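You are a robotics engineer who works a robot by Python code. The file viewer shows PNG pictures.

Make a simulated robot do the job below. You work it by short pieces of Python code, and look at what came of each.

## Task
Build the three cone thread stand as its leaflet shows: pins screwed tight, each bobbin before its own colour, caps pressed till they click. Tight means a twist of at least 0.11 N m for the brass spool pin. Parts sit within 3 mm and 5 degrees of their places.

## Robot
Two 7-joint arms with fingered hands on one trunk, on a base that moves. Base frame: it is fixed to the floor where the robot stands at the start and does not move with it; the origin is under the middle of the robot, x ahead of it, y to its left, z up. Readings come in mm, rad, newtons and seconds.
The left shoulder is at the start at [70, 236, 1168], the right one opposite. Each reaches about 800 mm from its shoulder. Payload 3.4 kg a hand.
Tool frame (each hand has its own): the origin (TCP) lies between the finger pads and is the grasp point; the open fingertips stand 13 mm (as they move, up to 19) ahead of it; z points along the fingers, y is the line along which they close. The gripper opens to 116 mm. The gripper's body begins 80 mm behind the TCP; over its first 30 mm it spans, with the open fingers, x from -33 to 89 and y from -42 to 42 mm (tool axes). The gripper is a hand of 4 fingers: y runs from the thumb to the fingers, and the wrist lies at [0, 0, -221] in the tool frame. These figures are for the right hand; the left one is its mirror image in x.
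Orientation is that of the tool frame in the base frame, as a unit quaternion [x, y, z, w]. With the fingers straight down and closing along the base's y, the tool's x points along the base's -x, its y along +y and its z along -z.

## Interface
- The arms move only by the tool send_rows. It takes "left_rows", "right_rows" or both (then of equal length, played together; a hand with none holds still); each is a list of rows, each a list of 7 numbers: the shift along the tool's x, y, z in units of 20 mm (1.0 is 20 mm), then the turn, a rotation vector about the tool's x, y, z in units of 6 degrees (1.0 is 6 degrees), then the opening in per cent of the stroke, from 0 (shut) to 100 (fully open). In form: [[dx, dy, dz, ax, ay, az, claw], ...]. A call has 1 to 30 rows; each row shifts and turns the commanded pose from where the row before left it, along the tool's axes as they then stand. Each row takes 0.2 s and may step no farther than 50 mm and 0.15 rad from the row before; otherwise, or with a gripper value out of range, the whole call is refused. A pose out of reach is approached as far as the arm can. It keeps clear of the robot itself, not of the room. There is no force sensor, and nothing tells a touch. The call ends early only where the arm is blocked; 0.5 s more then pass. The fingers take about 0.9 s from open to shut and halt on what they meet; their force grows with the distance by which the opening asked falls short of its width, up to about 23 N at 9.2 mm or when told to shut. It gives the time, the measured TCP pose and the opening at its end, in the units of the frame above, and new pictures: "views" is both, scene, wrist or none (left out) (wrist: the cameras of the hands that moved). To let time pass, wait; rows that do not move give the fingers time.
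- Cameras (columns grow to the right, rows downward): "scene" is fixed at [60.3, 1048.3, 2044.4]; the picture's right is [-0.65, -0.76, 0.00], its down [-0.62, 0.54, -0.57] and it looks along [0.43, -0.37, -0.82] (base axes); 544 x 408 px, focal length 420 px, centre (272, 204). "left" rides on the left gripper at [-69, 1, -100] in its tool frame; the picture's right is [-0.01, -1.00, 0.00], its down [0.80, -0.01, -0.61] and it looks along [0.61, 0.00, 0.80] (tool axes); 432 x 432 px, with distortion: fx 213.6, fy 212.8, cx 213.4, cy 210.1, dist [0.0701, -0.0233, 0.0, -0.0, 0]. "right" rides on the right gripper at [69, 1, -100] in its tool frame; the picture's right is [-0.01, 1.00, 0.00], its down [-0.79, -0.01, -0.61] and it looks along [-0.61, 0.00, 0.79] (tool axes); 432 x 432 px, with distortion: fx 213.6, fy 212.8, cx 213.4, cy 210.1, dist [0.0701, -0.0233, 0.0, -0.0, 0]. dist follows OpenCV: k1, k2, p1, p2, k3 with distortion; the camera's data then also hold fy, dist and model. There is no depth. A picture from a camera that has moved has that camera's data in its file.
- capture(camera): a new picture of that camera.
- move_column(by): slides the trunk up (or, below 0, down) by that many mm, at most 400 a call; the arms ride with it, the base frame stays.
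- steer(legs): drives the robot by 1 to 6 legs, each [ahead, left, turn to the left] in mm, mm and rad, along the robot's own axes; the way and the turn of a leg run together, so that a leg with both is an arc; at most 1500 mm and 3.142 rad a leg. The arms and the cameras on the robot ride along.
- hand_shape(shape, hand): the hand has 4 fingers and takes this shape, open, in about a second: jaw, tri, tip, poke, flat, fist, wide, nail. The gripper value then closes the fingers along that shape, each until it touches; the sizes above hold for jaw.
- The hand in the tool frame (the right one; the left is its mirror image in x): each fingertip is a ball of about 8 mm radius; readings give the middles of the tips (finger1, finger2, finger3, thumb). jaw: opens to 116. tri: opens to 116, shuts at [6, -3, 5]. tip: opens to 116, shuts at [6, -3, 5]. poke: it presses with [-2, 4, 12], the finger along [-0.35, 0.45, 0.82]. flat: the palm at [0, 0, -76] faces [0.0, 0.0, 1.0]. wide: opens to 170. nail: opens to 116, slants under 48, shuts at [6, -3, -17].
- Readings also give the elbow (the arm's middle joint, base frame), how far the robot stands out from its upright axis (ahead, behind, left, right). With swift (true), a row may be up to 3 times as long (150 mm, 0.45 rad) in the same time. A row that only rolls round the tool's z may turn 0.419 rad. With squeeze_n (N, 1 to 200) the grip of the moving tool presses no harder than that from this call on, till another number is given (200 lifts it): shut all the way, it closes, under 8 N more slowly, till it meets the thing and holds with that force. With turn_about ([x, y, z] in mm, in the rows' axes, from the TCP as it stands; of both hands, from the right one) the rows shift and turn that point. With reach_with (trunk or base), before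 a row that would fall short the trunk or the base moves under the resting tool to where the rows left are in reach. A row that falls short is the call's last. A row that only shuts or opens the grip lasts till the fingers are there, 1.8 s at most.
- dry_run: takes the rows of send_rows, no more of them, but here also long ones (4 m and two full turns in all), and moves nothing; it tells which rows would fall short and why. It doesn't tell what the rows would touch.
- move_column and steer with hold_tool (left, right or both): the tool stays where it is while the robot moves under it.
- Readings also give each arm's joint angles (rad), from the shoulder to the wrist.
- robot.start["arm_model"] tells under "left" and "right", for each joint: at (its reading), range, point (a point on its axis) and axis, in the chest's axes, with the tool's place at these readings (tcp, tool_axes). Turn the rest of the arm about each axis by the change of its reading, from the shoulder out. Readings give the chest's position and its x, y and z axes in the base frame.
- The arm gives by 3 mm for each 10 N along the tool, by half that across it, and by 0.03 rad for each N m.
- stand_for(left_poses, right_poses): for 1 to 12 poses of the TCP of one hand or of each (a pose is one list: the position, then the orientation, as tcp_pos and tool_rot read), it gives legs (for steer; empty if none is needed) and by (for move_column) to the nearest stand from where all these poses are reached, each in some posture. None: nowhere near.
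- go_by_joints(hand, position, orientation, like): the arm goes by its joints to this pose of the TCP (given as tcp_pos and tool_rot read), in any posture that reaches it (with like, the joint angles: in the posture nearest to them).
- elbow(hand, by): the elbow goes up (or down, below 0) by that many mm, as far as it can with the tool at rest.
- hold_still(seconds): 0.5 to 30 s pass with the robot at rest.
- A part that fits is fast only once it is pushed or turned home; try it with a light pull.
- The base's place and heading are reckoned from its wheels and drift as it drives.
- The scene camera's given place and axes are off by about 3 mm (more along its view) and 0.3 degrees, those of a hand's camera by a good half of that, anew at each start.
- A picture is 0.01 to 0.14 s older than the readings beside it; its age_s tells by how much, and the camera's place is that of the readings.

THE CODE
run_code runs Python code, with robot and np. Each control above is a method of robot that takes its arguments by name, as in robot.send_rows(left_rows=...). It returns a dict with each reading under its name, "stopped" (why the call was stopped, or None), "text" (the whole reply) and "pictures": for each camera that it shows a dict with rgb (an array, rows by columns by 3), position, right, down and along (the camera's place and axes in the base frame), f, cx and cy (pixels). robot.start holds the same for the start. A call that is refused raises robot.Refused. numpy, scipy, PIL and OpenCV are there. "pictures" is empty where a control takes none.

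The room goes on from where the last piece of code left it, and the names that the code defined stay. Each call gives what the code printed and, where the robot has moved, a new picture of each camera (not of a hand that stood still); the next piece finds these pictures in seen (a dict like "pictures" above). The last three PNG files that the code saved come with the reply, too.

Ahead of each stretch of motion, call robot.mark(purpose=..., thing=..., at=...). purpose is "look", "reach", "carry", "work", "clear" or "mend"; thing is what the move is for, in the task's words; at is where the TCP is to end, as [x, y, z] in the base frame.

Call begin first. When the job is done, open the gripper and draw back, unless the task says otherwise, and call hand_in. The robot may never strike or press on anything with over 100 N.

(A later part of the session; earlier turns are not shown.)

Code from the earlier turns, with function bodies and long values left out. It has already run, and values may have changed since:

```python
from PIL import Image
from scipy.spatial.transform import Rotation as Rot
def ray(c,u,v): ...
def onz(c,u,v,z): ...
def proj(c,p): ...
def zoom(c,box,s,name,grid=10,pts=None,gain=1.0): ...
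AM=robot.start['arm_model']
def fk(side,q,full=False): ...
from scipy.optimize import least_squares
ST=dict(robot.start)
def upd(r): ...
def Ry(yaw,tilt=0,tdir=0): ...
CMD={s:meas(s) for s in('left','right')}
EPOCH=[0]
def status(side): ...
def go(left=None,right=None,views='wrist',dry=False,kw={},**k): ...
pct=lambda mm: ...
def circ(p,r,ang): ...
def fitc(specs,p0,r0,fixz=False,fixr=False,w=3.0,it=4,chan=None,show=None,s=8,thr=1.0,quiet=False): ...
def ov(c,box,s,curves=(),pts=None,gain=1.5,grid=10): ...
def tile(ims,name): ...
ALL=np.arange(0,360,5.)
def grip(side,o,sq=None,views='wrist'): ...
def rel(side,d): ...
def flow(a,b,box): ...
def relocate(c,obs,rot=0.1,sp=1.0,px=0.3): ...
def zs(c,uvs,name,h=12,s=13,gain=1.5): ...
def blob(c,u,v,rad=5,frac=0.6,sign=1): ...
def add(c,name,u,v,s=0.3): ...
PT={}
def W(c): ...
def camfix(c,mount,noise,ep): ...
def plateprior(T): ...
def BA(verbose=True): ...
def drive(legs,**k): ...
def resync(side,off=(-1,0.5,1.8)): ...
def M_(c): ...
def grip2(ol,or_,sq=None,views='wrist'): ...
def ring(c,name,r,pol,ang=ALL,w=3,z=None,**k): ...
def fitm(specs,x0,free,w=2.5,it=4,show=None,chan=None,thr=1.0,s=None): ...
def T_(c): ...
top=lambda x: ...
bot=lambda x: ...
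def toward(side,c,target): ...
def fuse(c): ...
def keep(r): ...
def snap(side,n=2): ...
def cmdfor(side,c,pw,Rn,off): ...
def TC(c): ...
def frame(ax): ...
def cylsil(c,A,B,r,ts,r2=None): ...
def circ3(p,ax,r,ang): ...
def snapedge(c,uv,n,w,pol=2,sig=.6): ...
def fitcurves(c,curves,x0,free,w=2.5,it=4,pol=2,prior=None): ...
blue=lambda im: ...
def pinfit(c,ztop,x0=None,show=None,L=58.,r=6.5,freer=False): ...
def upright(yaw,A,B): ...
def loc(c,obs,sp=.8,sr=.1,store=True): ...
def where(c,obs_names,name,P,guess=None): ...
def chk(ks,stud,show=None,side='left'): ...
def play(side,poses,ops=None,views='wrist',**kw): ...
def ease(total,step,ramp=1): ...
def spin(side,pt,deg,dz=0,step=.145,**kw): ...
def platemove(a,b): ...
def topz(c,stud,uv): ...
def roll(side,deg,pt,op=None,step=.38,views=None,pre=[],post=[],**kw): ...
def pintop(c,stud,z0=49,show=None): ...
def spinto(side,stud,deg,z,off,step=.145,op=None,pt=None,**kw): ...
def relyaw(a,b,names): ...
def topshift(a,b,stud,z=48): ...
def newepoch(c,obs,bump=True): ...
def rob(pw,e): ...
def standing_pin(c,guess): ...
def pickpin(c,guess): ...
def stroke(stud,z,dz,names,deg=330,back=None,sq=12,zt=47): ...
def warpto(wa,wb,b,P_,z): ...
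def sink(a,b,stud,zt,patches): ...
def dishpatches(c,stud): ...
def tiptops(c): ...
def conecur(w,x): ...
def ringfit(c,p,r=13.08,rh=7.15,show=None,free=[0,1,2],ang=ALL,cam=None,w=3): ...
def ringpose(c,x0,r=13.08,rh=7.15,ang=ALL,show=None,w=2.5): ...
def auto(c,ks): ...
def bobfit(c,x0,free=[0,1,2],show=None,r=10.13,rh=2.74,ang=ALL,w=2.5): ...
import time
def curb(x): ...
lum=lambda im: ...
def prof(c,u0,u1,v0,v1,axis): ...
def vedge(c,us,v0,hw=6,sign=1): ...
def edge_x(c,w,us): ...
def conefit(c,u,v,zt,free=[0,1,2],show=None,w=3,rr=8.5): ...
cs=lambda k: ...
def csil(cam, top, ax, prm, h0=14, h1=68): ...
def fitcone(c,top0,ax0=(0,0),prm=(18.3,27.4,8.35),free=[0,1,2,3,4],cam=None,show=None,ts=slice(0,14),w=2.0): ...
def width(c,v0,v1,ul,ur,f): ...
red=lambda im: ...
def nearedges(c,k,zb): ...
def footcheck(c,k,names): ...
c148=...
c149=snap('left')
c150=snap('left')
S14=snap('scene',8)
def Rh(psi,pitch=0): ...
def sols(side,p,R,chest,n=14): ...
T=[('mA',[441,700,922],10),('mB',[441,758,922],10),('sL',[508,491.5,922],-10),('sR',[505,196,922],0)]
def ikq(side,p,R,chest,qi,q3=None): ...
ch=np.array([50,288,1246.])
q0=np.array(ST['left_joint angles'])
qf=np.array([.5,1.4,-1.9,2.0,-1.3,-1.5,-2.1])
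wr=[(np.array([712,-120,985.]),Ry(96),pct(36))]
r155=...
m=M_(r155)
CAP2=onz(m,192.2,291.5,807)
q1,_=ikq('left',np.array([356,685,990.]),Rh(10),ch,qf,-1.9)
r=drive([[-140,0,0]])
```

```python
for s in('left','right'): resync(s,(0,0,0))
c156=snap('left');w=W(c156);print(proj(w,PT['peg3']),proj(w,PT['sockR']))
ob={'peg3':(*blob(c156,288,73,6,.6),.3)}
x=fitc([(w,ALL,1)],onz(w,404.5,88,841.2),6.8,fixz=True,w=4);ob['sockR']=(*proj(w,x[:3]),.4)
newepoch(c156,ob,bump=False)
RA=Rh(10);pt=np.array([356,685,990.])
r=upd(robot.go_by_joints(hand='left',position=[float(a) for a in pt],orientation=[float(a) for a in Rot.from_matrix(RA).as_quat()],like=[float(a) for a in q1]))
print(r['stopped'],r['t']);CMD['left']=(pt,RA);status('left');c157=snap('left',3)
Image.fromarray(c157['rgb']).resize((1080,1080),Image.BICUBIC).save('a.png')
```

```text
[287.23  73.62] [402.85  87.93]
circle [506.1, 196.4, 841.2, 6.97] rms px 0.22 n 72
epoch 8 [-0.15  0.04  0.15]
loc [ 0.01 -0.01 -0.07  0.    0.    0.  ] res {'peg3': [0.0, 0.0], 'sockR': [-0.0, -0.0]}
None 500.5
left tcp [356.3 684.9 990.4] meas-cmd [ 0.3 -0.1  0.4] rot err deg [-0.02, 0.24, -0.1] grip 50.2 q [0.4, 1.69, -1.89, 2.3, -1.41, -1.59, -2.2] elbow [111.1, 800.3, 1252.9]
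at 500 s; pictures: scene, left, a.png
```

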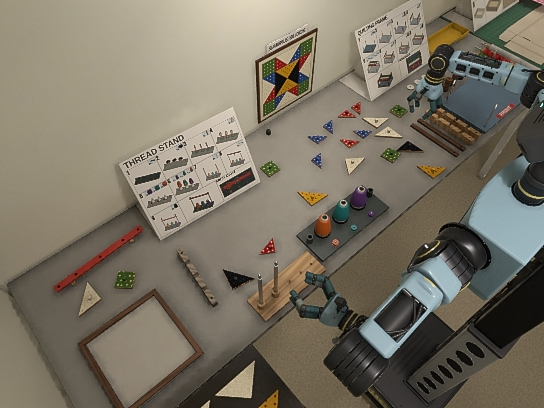

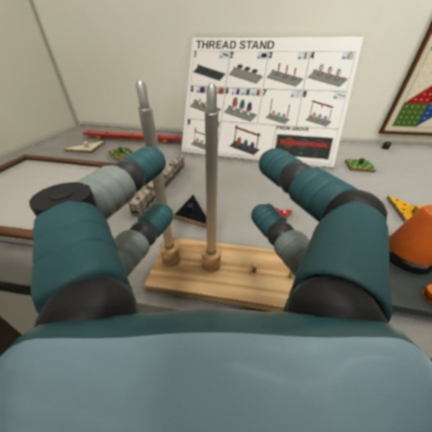

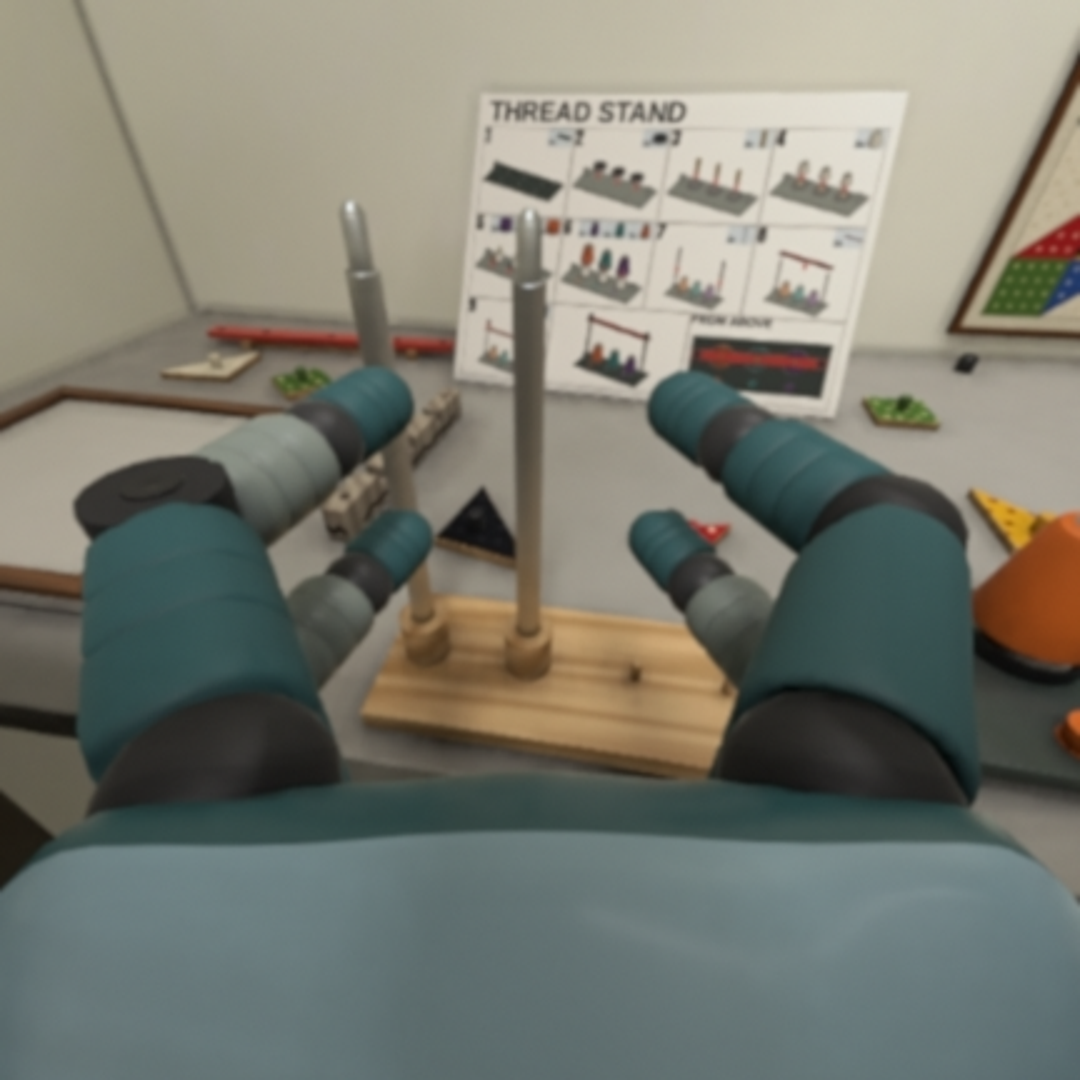

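```python
c157=snap('left',8)
ov(c157,(180,80,352,170),9,gain=1.0,grid=0).save('a.png')
tile([ov(c157,(200,78,226,125),16,gain=1.2,grid=5),ov(c157,(128,75,160,122),16,gain=1.2,grid=5),ov(c157,(155,232,228,279),16*.7,gain=1.2,grid=5)],'b.png')
```

```text
at 500 s; pictures: a.png, b.png
```

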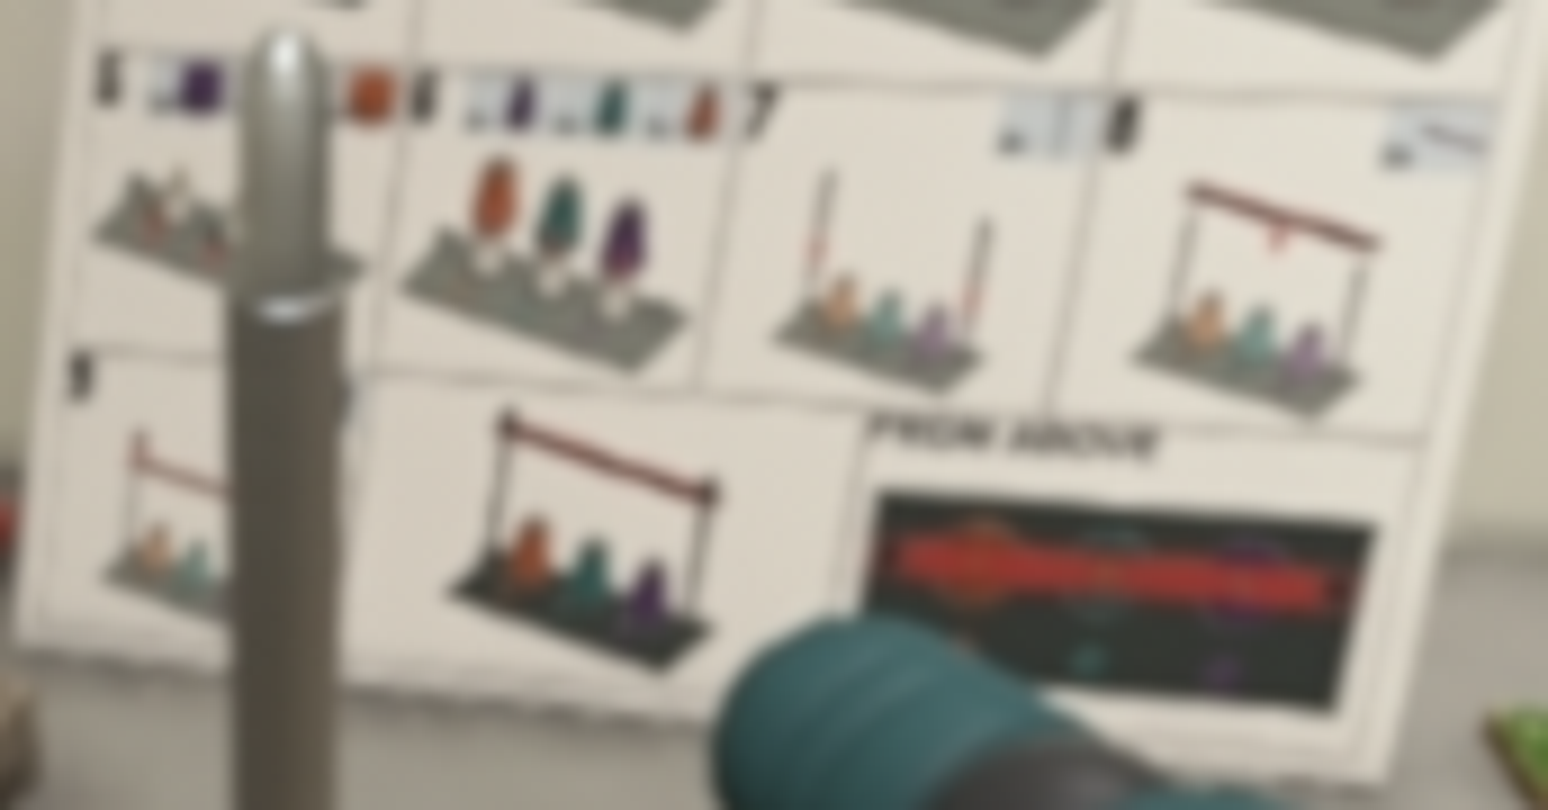

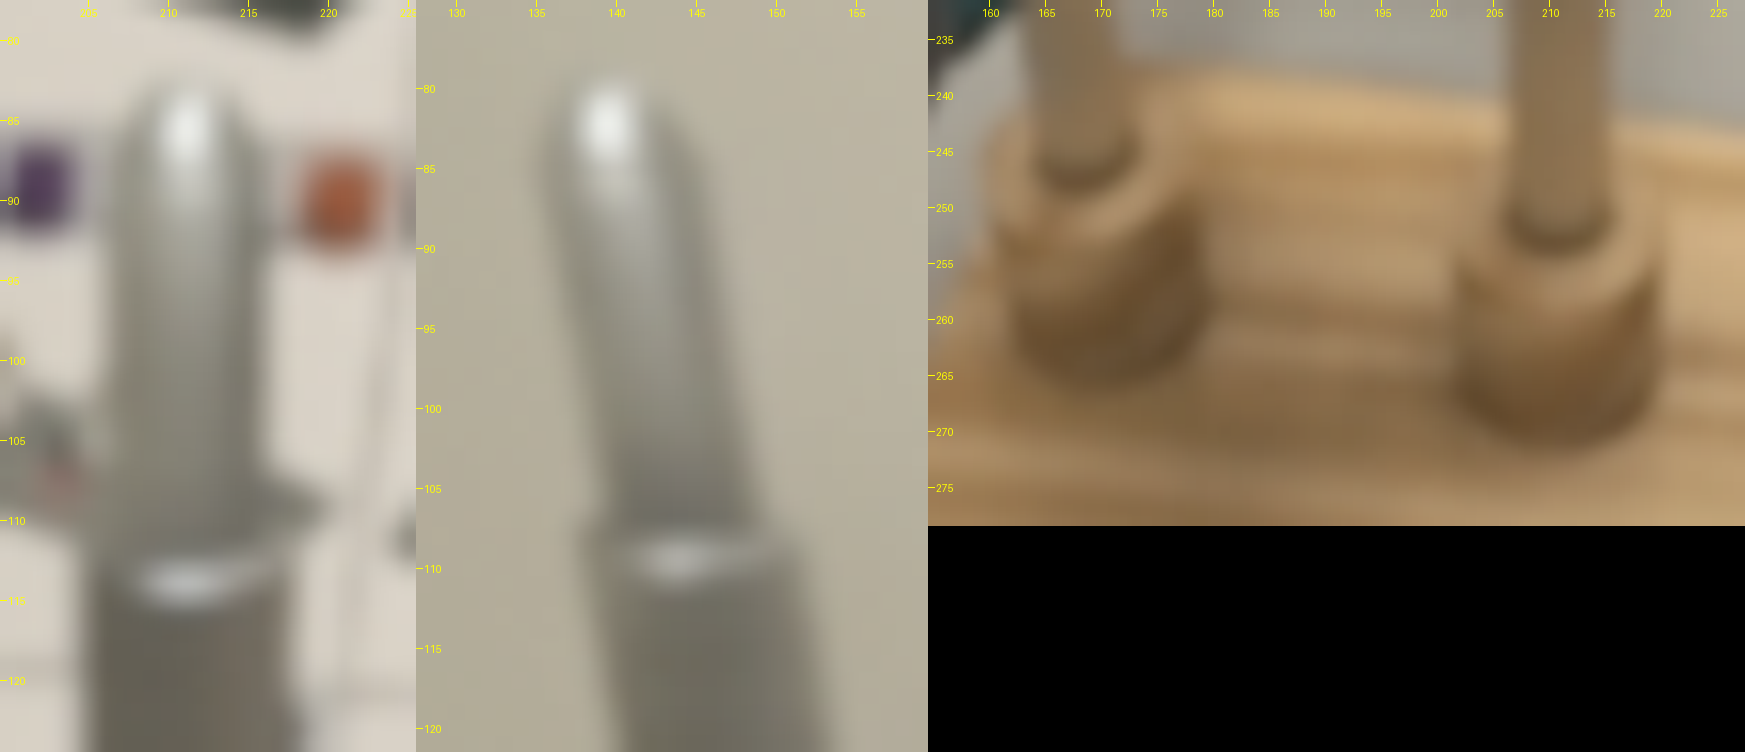

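```python
def rodfit(specs,x0,free,w=3,prior=None,it=4,show=None):
    "x=[x,y at z=900, dx/dz, dy/dz, r]; specs (picture, camera, z list, sides)"
    x=np.array(x0,float)
    def cur(x,cam,zs):
        A=np.array([x[0],x[1],900.]);return cylsil(cam,A,A+[x[2],x[3],1],x[4],np.array(zs)-900.)
    for i in range(it):
        obs=[]
        for c,cam,zs,sides in specs:
            for k,uv in enumerate(cur(x,cam,zs)):
                if k not in sides: continue
                t=np.gradient(uv,axis=0);n=np.stack([t[:,1],-t[:,0]],1);n/=np.linalg.norm(n,axis=1)[:,None]
                e,ok=snapedge(c,uv,n,w if i<2 else 1.2,2);obs.append((c,cam,zs,k,e,n,ok))
        def f(y):
            xx=x.copy();xx[free]=y
            r=np.concatenate([((cur(xx,cam,zs)[k]-e)*n).sum(1)[ok] for c,cam,zs,k,e,n,ok in obs]);return r if prior is None else np.r_[r,prior(xx)]
        R_=least_squares(f,x[free],loss='soft_l1',f_scale=.25);x[free]=R_.x
    print('rod',np.round(x[:2],2),'tilt',np.round(np.degrees(x[2:4]),2),'r',round(x[4],2),'rms',round(float(np.sqrt(np.mean(R_.fun**2))),2))
    if show is not None:
        for c,cam,zs,sides in specs:
            cs=cur(x,cam,zs);uv=np.vstack(cs);lo=uv.min(0).astype(int)-14;hi=uv.max(0).astype(int)+14
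            show.append(ov(c,(lo[0],lo[1],hi[0],hi[1]),800/max(hi-lo),cs,np.vstack([o[4][o[6]] for o in obs if o[0] is c])))
    return x
sh=[];w7=W(c157)
pri=lambda x:np.degrees(x[2:4])/1.5
xA=rodfit([(c157,w7,np.arange(850,1005,5),[0,1]),(c148,W(c148),np.arange(862,930,4),[0,1])],[441,701,0,0,6],[0,1,2,3,4],prior=pri,show=sh)
xB=rodfit([(c157,w7,np.r_[np.arange(850,870,4),np.arange(985,1008,3)],[0,1]),(c149,W(c149),np.arange(845,866,2),[0,1]),(c150,W(c150),np.arange(860,900,3),[0,1])],[440,756,0,0,6],[0,1,2,3,4],prior=pri,show=sh,w=4)
tile(sh,'a.png')
def zon(cam,x,u,v):
    zs=np.arange(800,1060,.1);P=np.stack([x[0]+x[2]*(zs-900),x[1]+x[3]*(zs-900),zs],1);uv=proj(cam,P);return zs[np.abs(uv[:,1]-v).argmin()]
print('A top',zon(w7,xA,211,82.3),'sh',zon(w7,xA,211,112),'collar',zon(w7,xA,211,250.5),'rack',zon(w7,xA,211,265))
print('B top',zon(w7,xB,139,79.3),'sh',zon(w7,xB,144,108),'collar',zon(w7,xB,168,245),'rack',zon(w7,xB,170,259.7))
Sw=W(S14);print(proj(Sw,[xA[0],xA[1]+6,1035]),proj(Sw,[xB[0],xB[1]+6,1035]))
```

```text
rod [442.81 701.36] tilt [ 0.55 -0.01] r 5.79 rms 0.32
rod [442.06 758.37] tilt [-0.16  0.62] r 6.84 rms 0.35
A top 1034.6000000000533 sh 1014.0000000000487 collar 846.3000000000105 rack 817.1000000000039
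B top 1034.8000000000534 sh 1014.5000000000488 collar 846.2000000000105 rack 816.1000000000037
[274.68 260.11] [258.48 273.06]
at 500 s; pictures: none, as the robot has not moved
```

```python
MA=np.array([442.9,701.4,926.]);GZ=np.array([0,0.3,4.6])
resync('left',(0,0,0));CMD['left']=(CMD['left'][0],RA)
pg=rob(MA,EPOCH[0])-RA@GZ
wl=[(pg-RA[:,2]*38+[0,0,6],RA,pct(34)),(pg,RA,pct(30))]
r=go(left=wl,dry=True)
if 'short' not in r['text']:
    robot.mark(purpose='reach',thing='mast',at=[float(a) for a in pg])
    r=go(left=wl,v=22,blend=20)
    c158=snap('left',4);Image.fromarray(c158['rgb']).resize((1080,1080),Image.BICUBIC).save('a.png')
```

```text
5 rows
every row is in reach
left fingertips at the last pose, as now bent (base frame): [[439.0, 734.0, 945.0], [438.0, 734.0, 907.0], [450.0, 669.0, 907.0], [450.0, 669.0, 944.0]]
left tcp [440.1 701.8 925.3] meas-cmd [ 0.48  1.39 -0.7 ] rot err deg [-0.08, -0.01, 0.15] grip 31.1 q [0.48, 1.43, -1.77, 1.97, -1.25, -1.44, -2.15] elbow [144.1, 791.0, 1188.9]
at 502 s; pictures: scene, left, a.png
```

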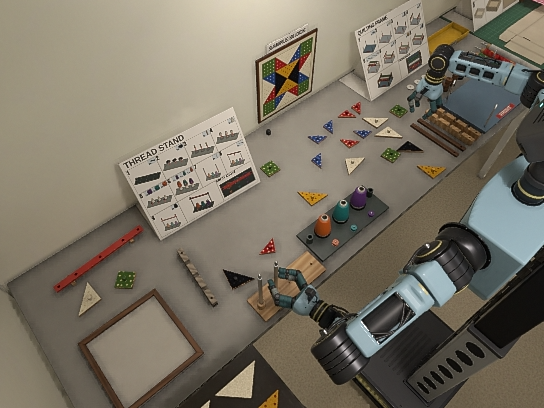

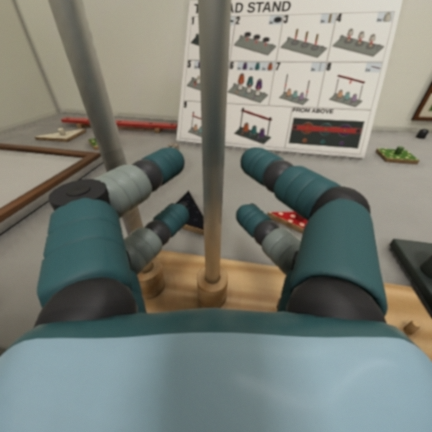

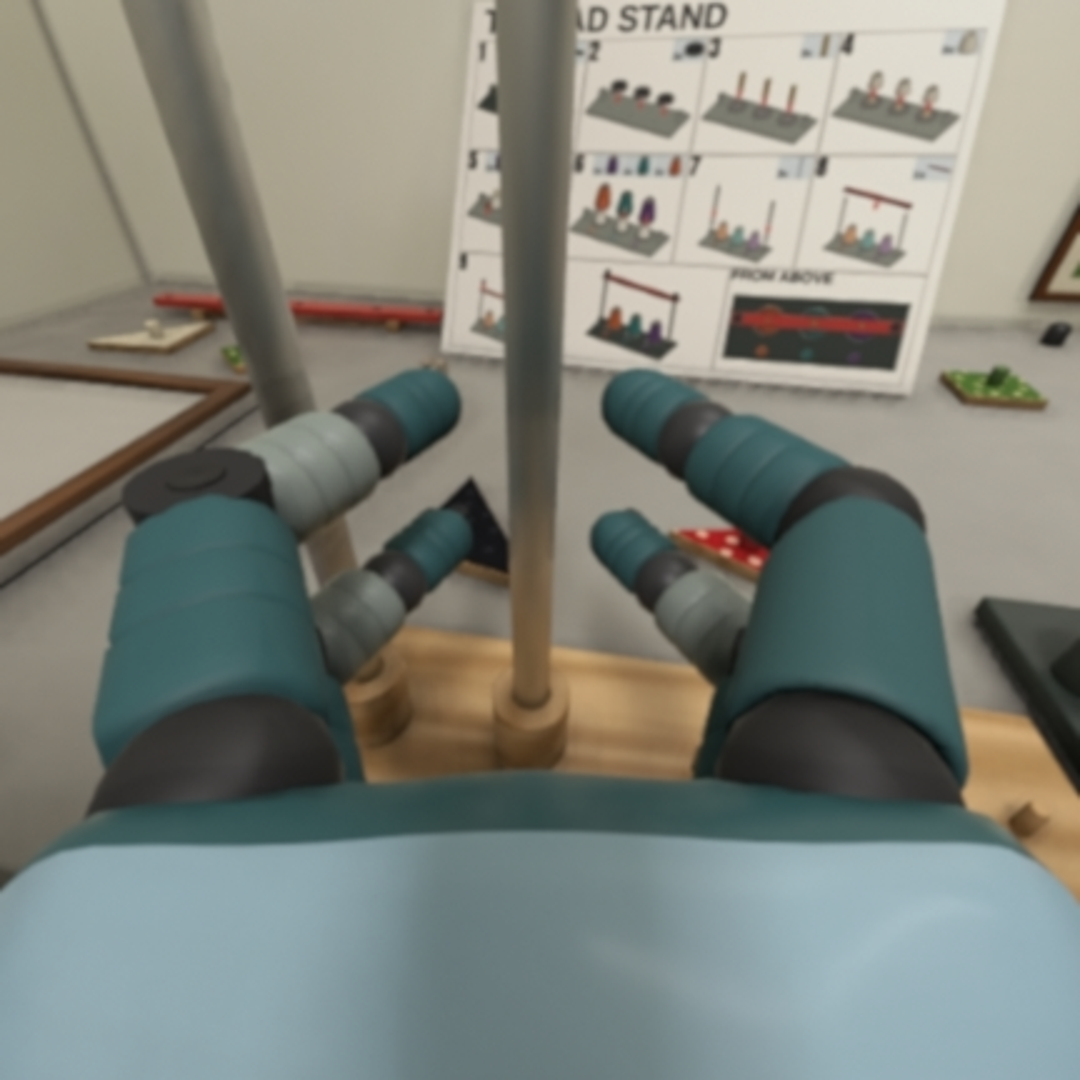

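```python
w8=W(c158);sh=[]
xA=rodfit([(c157,w7,np.arange(850,1005,5),[0,1]),(c158,w8,np.arange(852,1002,4),[0,1])],xA,[0,1,2,3,4],prior=pri,show=sh,w=2)
xA2=rodfit([(c157,w7,np.arange(850,1005,5),[0,1]),(c158,w8,np.arange(852,1002,4),[0,1]),(c148,W(c148),np.arange(862,930,4),[0,1])],xA,[0,1,2,3,4],prior=pri,w=2)
xB=rodfit([(c157,w7,np.r_[np.arange(985,1008,3)],[0,1]),(c158,w8,np.arange(950,1005,3),[0,1]),(c150,W(c150),np.arange(860,900,3),[0,1])],[442,758.4,0,0,6],[0,1,2,3,4],prior=pri,show=sh,w=3)
for z in(945,926,907):
    for x in(xA,xA2): print(z,w8['R'].T@(np.array([x[0]+x[2]*(z-900),x[1]+x[3]*(z-900),z])-w8['tcp']),end=' ')
    print()
tile(sh,'a.png')
prof(c158,209,216,270,312,'v');prof(c157,208,214,245,277,'v')
cur=[proj(w8,circ([442.5,701.4,z],r_,ALL)) for z,r_ in((846,6.5),(846,12),(816,12))];cur7=[proj(w7,circ([442.5,701.4,z],r_,ALL)) for z,r_ in((846,6.5),(846,12),(816,12))]
tile([ov(c158,(190,260,236,315),13,cur,grid=5),ov(c157,(192,235,230,280),16,cur7,grid=5)],'b.png')
```

```text
rod [476.2 708.4] tilt [ 0.21 -0.02] r 7.61 rms 0.26
rod [471.65 707.54] tilt [-0.47 -0.11] r 7.32 rms 0.31
rod [440.9  758.71] tilt [-1.14 -0.91] r 5.61 rms 0.44
945 [-19.82  -0.23  39.38] 945 [-19.82  -0.23  34.21] 
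926 [-0.82 -0.2  39.32] 926 [-0.82 -0.21 34.38] 
907 [18.18 -0.17 39.25] 907 [18.18 -0.19 34.54] 
270:91 271:90 272:90 273:90 274:90 275:90 276:89 277:87 278:84 279:78 280:71 281:64 282:62 283:73 284:91 285:103 286:109 287:112 288:114 289:115 290:114 291:104 292:92 293:85 294:82 295:77 296:72 297:68 298:65 299:63 300:62 301:60 302:58 303:57 304:56 305:56 306:57 307:66 308:76 309:78 310:75 311:73
245:101 246:101 247:101 248:101 249:100 250:97 251:90 252:80 253:73 254:83 255:105 256:117 257:121 258:120 259:112 260:104 261:97 262:90 263:84 264:79 265:75 266:72 267:70 268:68 269:68 270:70 271:77 272:91 273:106 274:115 275:122 276:129
at 502 s; pictures: b.png
```

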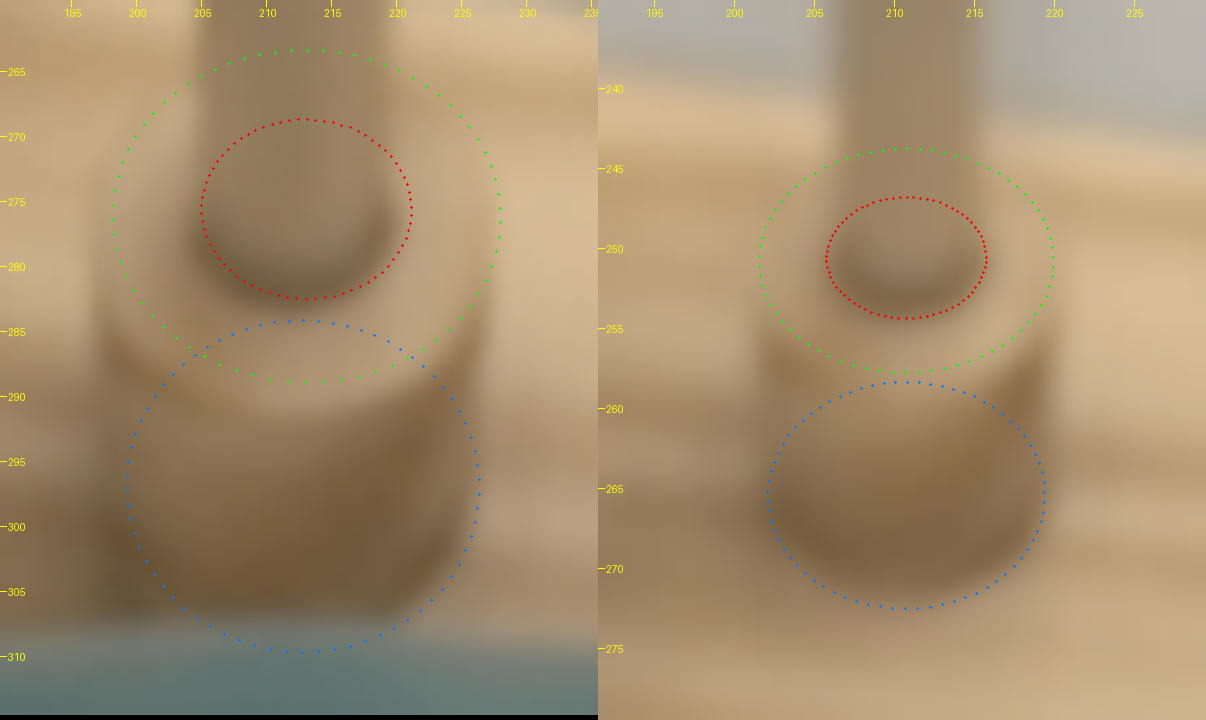

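```python
w48=W(c148);sh=[]
x=fitm([(w48,np.arange(-30,90,6),1,lambda x:(x[:3],x[3])),(w8,np.arange(125,256,6),1,lambda x:(x[:3],x[3])),(w7,np.arange(125,256,6),1,lambda x:(x[:3],x[3]))],[442.8,701.6,845,7],[0,1,2,3],w=2.5,show=sh)
tile(sh,'a.png')
g=c158['rgb'].astype(float)
for v in(20,60,100,170,200,230):
    r_=width(c158,v-3,v+3,*[proj(w8,s[0]) if False else s for s in ()],*[q[0][0] for q in sorted(cylsil(w8,np.array([442.8,701.4,zon(w8,[442.8,701.4,0,0],213,v)]),np.array([442.8,701.4,1100.]),6,[0,0.001]),key=lambda q:q[0][0])],lum)
    pr_=[q[0][0] for q in sorted(cylsil(w8,np.array([442.8,701.4,zon(w8,[442.8,701.4,0,0],213,v)]),np.array([442.8,701.4,1100.]),6,[0,0.001]),key=lambda q:q[0][0])]
    print(v,r_,np.round(pr_,2),round(pr_[1]-pr_[0],2))
print(w8['tcp'],w8['R'].T@(np.array([442.8,701.4,926])-w8['tcp']))
```

```text
fit [444.25, 702.66, 842.53, 6.94] rms 0.39 n 64
20 (np.float64(197.96), np.float64(235.88), np.float64(37.92)) [200.07 233.14] 33.07
60 (np.float64(198.9), np.float64(228.1), np.float64(29.2)) [201.01 231.1 ] 30.09
100 (np.float64(200.44), np.float64(226.24), np.float64(25.8)) [201.94 229.06] 27.12
170 (np.float64(202.16), np.float64(223.34), np.float64(21.18)) [203.53 225.56] 22.03
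200 (np.float64(202.8), np.float64(222.2), np.float64(19.4)) [204.18 224.1 ] 19.92
230 (np.float64(203.26), np.float64(220.66), np.float64(17.4)) [204.82 222.67] 17.86
[437.58 701.54 925.19] [-0.81 -1.07  5.11]
at 502 s; pictures: a.png
```

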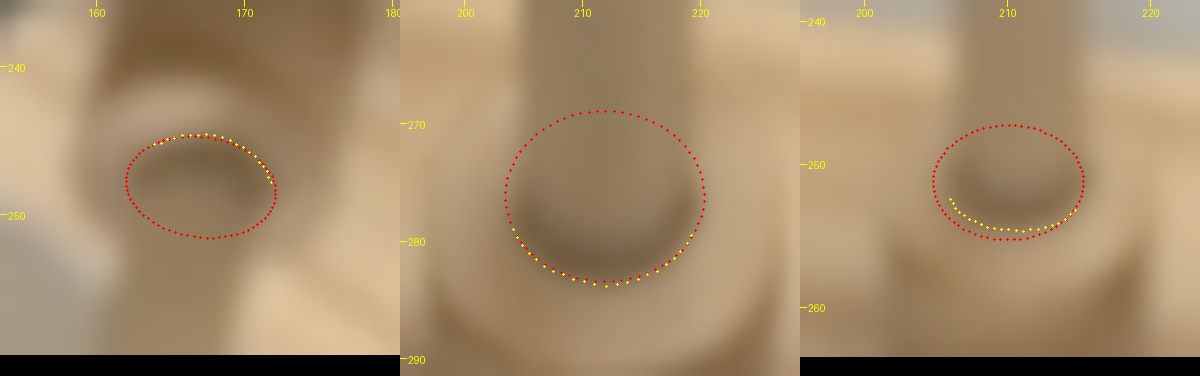

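```python
r=go(left=[(CMD['left'][0]+RA@np.array([0,-0.4,1.3]),RA,pct(22))],v=10,views=None)
r=grip('left',0,sq=16,views=None);time.sleep(.7);ol=0.
c159=snap('left',4);print(c159['tips'])
def rodw(c,vs=(40,70,100,130,190,240,260)):
    out=[]
    for v in vs:
        t=TC(c);o_,d_=ray(t,213,v);q=o_+d_*(5-o_[2])/d_[2]
        pr_=sorted([s[0][0] for s in cylsil(t,np.array([q[0],0,5.]),np.array([q[0]+100,0,5.]),6,[0,.001])])
        a,b,wd=width(c,v-3,v+3,*pr_,lum);o_,d_=ray(t,(a+b)/2,v);q=o_+d_*(5-o_[2])/d_[2]
        out.append((v,round(float(q[0])),round(float(q[1]),2),round(float(wd-(pr_[1]-pr_[0])),2)))
    print('v,x,y,dw',out)
rodw(c158);rodw(c159)
Image.fromarray(c159['rgb']).resize((1080,1080),Image.BICUBIC).save('a.png')
```

```text
left tcp [441.4 701.6 925.4] meas-cmd [ 0.43  1.35 -0.6 ] rot err deg [-0.09, 0.07, -0.02] grip 21.8 q [0.48, 1.43, -1.77, 1.97, -1.24, -1.44, -2.15] elbow [146.1, 790.9, 1189.4]
left tcp [441.1 701.5 925. ] meas-cmd [ 0.13  1.25 -1.  ] rot err deg [-0.01, 0.08, -0.1] grip 8.8 q [0.48, 1.43, -1.77, 1.97, -1.24, -1.44, -2.15] elbow [147.9, 789.8, 1190.9]
[[-19.2  11.4   3.7]
 [ 19.4  11.6   4.6]
 [ 19.3 -10.1   4.2]
 [-17.7  -9.8   4.2]]
v,x,y,dw [(40, -69, -0.09, -0.85), (70, -59, -0.15, -1.18), (100, -49, -0.15, -1.35), (130, -36, -0.07, -1.22), (190, -2, -0.07, -0.94), (240, 39, 0.02, -0.61), (260, 61, -0.09, -0.81)]
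v,x,y,dw [(40, -69, 0.79, 0.07), (70, -59, 0.87, -0.28), (100, -49, 0.85, -0.13), (130, -36, 0.87, -0.3), (190, -2, 0.95, -0.56), (240, 39, 1.19, 0.47), (260, 61, 1.11, -0.17)]
at 505 s; pictures: scene, left, a.png
```

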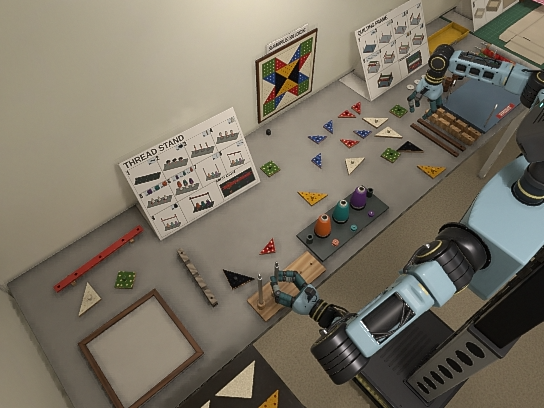

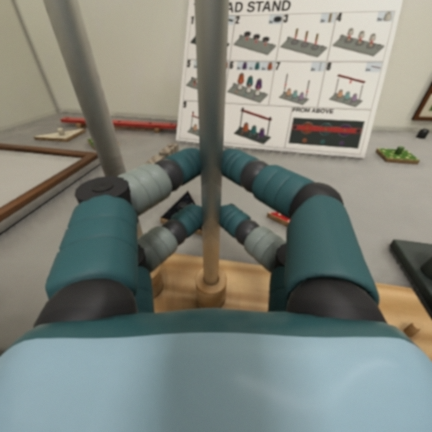

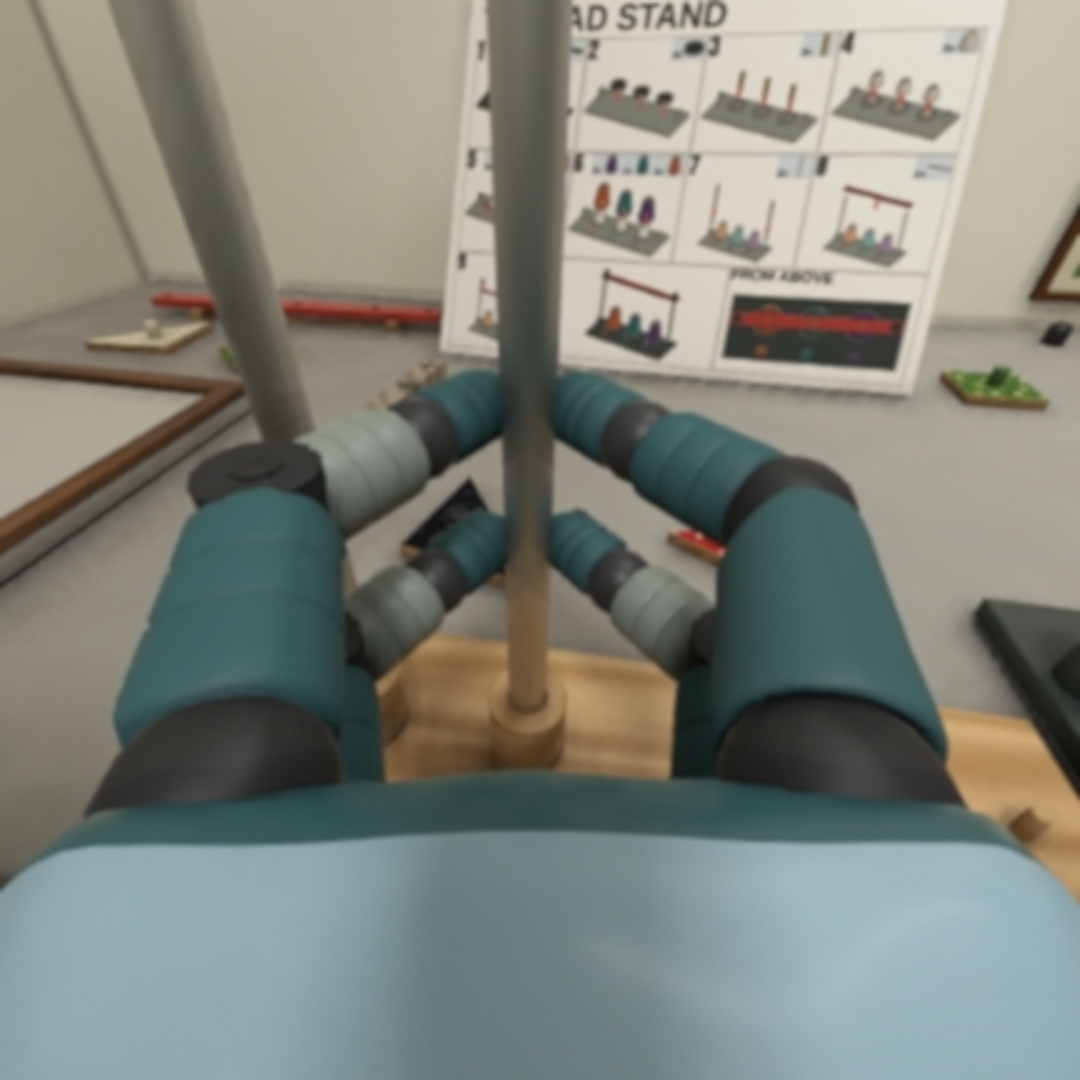

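```python
robot.mark(purpose='carry',thing='mast',at=[505,196,920])
r=go(left=[(rel('left',(0,0,46)),RA,ol)],v=10)
c160=snap('left',4);print(c160['tips']);rodw(c160)
ov(c160,(180,235,245,318),11,gain=1.5,grid=5).save('a.png')
```

```text
left tcp [439.5 702.1 970.5] meas-cmd [-1.47  1.85 -1.5 ] rot err deg [-0.01, 0.08, -0.1] grip 8.8 q [0.5, 1.58, -1.73, 2.14, -1.23, -1.38, -2.19] elbow [132.7, 798.9, 1230.8]
[[-19.2  11.4   3.7]
 [ 19.4  11.6   4.6]
 [ 19.3 -10.1   4.2]
 [-17.7  -9.8   4.2]]
v,x,y,dw [(40, -69, 0.95, -0.27), (70, -59, 0.61, 1.48), (100, -49, 0.98, -0.43), (130, -36, 0.98, -0.1), (190, -2, 1.05, -0.62), (240, 39, 1.33, 0.43), (260, 61, 1.33, -0.09)]
at 507 s; pictures: scene, left, a.png
```

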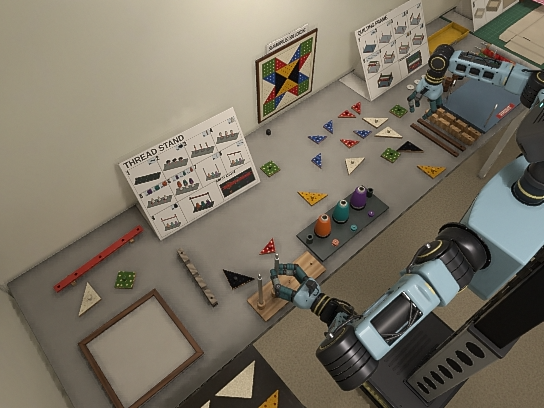

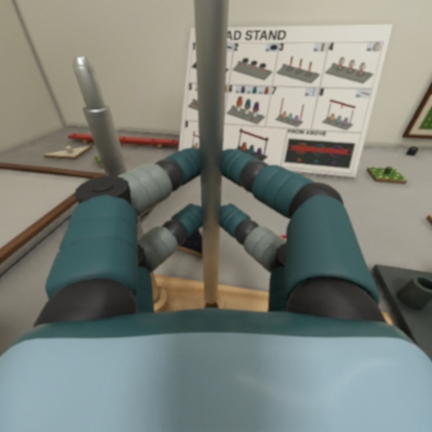

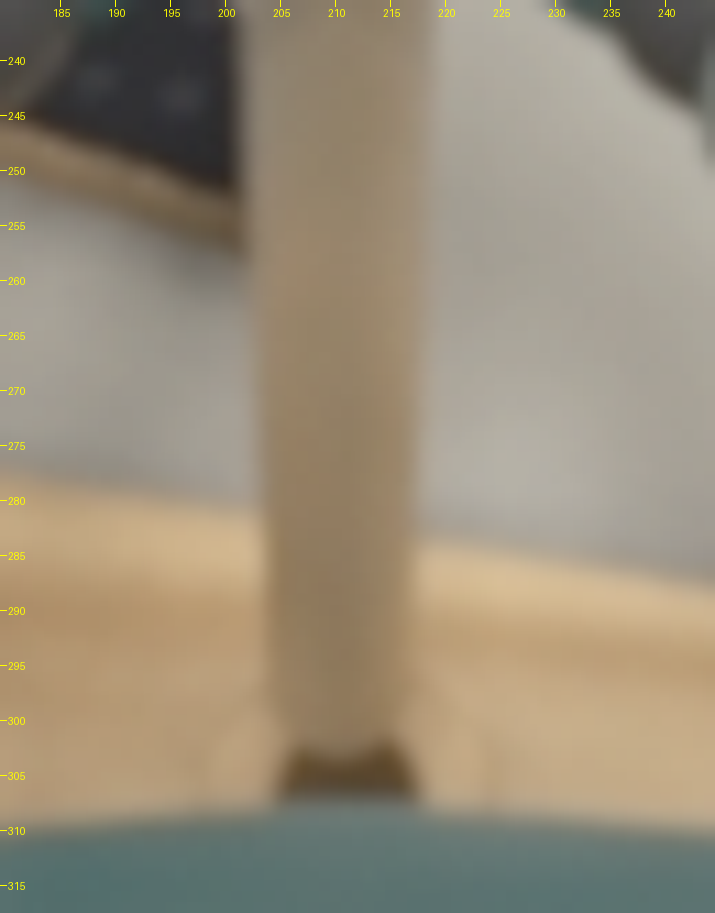

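```python
t=TC(c160);prof(c160,209,213,296,309,'v')
for zz in(1.5,3,4.5):
    o_,d_=ray(t,210.5,303.7);print(zz,o_+d_*(zz-6-o_[2])/d_[2])
RS=Rh(-4);FO=np.array([109.5,1.4,3.0])
SR=rob(PT['sockR'],EPOCH[0]);tg=SR+[0,0,6]-RS@FO;print(tg)
wl=[(np.array([432,620,974.]),Rh(8),ol),(np.array([430,260,970.]),Rh(-3),ol),(tg+[-30,1,5],RS,ol),(tg,RS,ol)]
r=go(left=wl+[(tg-[0,0,38],RS,ol),(tg-[70,0,38],RS,ol)],dry=True)
```

```text
296:88 297:89 298:89 299:88 300:87 301:86 302:81 303:67 304:49 305:41 306:42 307:56 308:74
1.5 [104.72   1.05  -4.5 ]
3 [107.4    1.06  -3.  ]
4.5 [110.08   1.07  -1.5 ]
[502.01 195.01 956.7 ]
18 rows
every row is in reach
left fingertips at the last pose, as now bent (base frame): [[437.0, 206.0, 938.0], [437.0, 207.0, 900.0], [435.0, 185.0, 900.0], [435.0, 185.0, 937.0]]
at 507 s; pictures: scene
```

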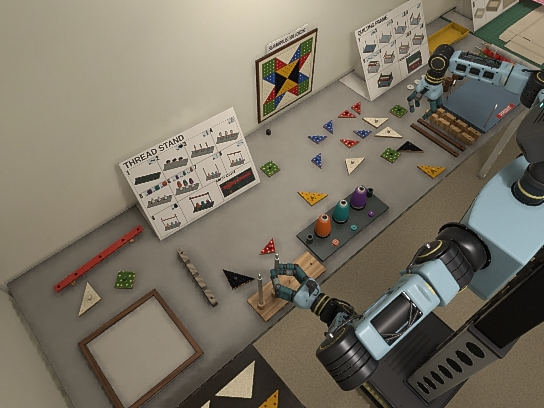

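```python
wl=[(np.array([432,620,974.]),Rh(8),ol),(np.array([430,250,970.]),Rh(-3),ol),(tg+[-22,1.5,2],RS,ol)]
r=go(left=wl,v=32,blend=50)
c161=snap('left',4);print(c161['tips']);rodw(c161);w=W(c161)
ov(c161,(150,240,280,318),9,[proj(w,circ(PT['sockR'],r_,ALL)) for r_ in(7,11)],gain=1.8,grid=5).save('a.png')
```

```text
left tcp [479.2 195.3 958.9] meas-cmd [-0.81 -1.21  0.2 ] rot err deg [0.0, 0.08, 0.11] grip 0.1 q [0.66, 0.04, -1.79, 1.56, -0.91, -1.66, -2.97] elbow [283.2, 509.5, 1035.2]
[[-18.8   4.5   2.9]
 [ 18.6   5.7   3.8]
 [ 18.7  -3.7   4.2]
 [-17.2  -4.4   4.2]]
v,x,y,dw [(40, -69, -0.69, 0.89), (70, -59, -1.12, -0.5), (100, -49, -1.19, 0.59), (130, -36, -0.79, 2.66), (190, -2, -0.78, 3.3), (240, 39, 0.0, 5.99), (260, 61, -2.05, 0.23)]
at 512 s; pictures: scene, left, a.png
```

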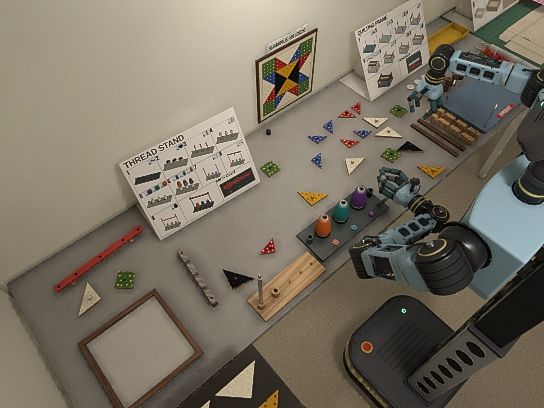

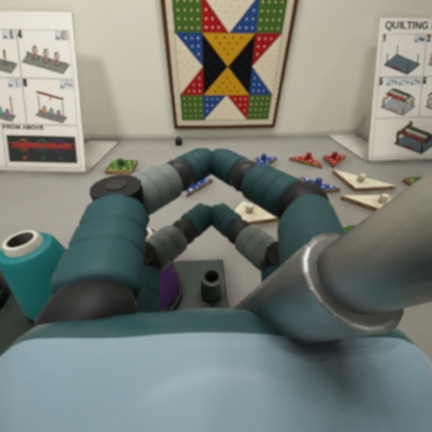

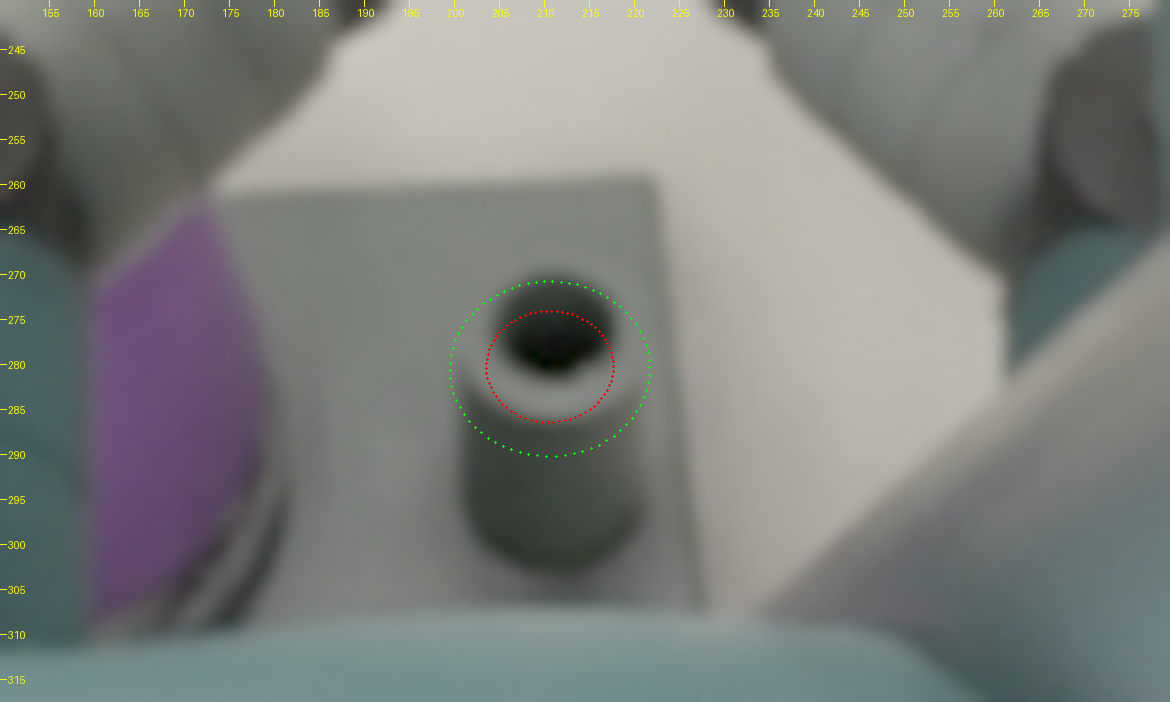

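```python
S15=snap('scene',8);zoom(S15,(335,150,465,260),11,'a.png',grid=10,gain=1.5)
Image.fromarray(c161['rgb']).resize((1296,1296),Image.BICUBIC).save('b.png')
r162=snap('right',4);Image.fromarray(r162['rgb']).resize((864,864),Image.BICUBIC).save('c.png')
status('left')
```

```text
left tcp [479.2 195.3 958.9] meas-cmd [-0.81 -1.21  0.2 ] rot err deg [0.0, 0.08, 0.11] grip 0.1 q [0.66, 0.04, -1.79, 1.56, -0.91, -1.66, -2.97] elbow [283.2, 509.5, 1035.2]
at 512 s; pictures: a.png, b.png, c.png
```

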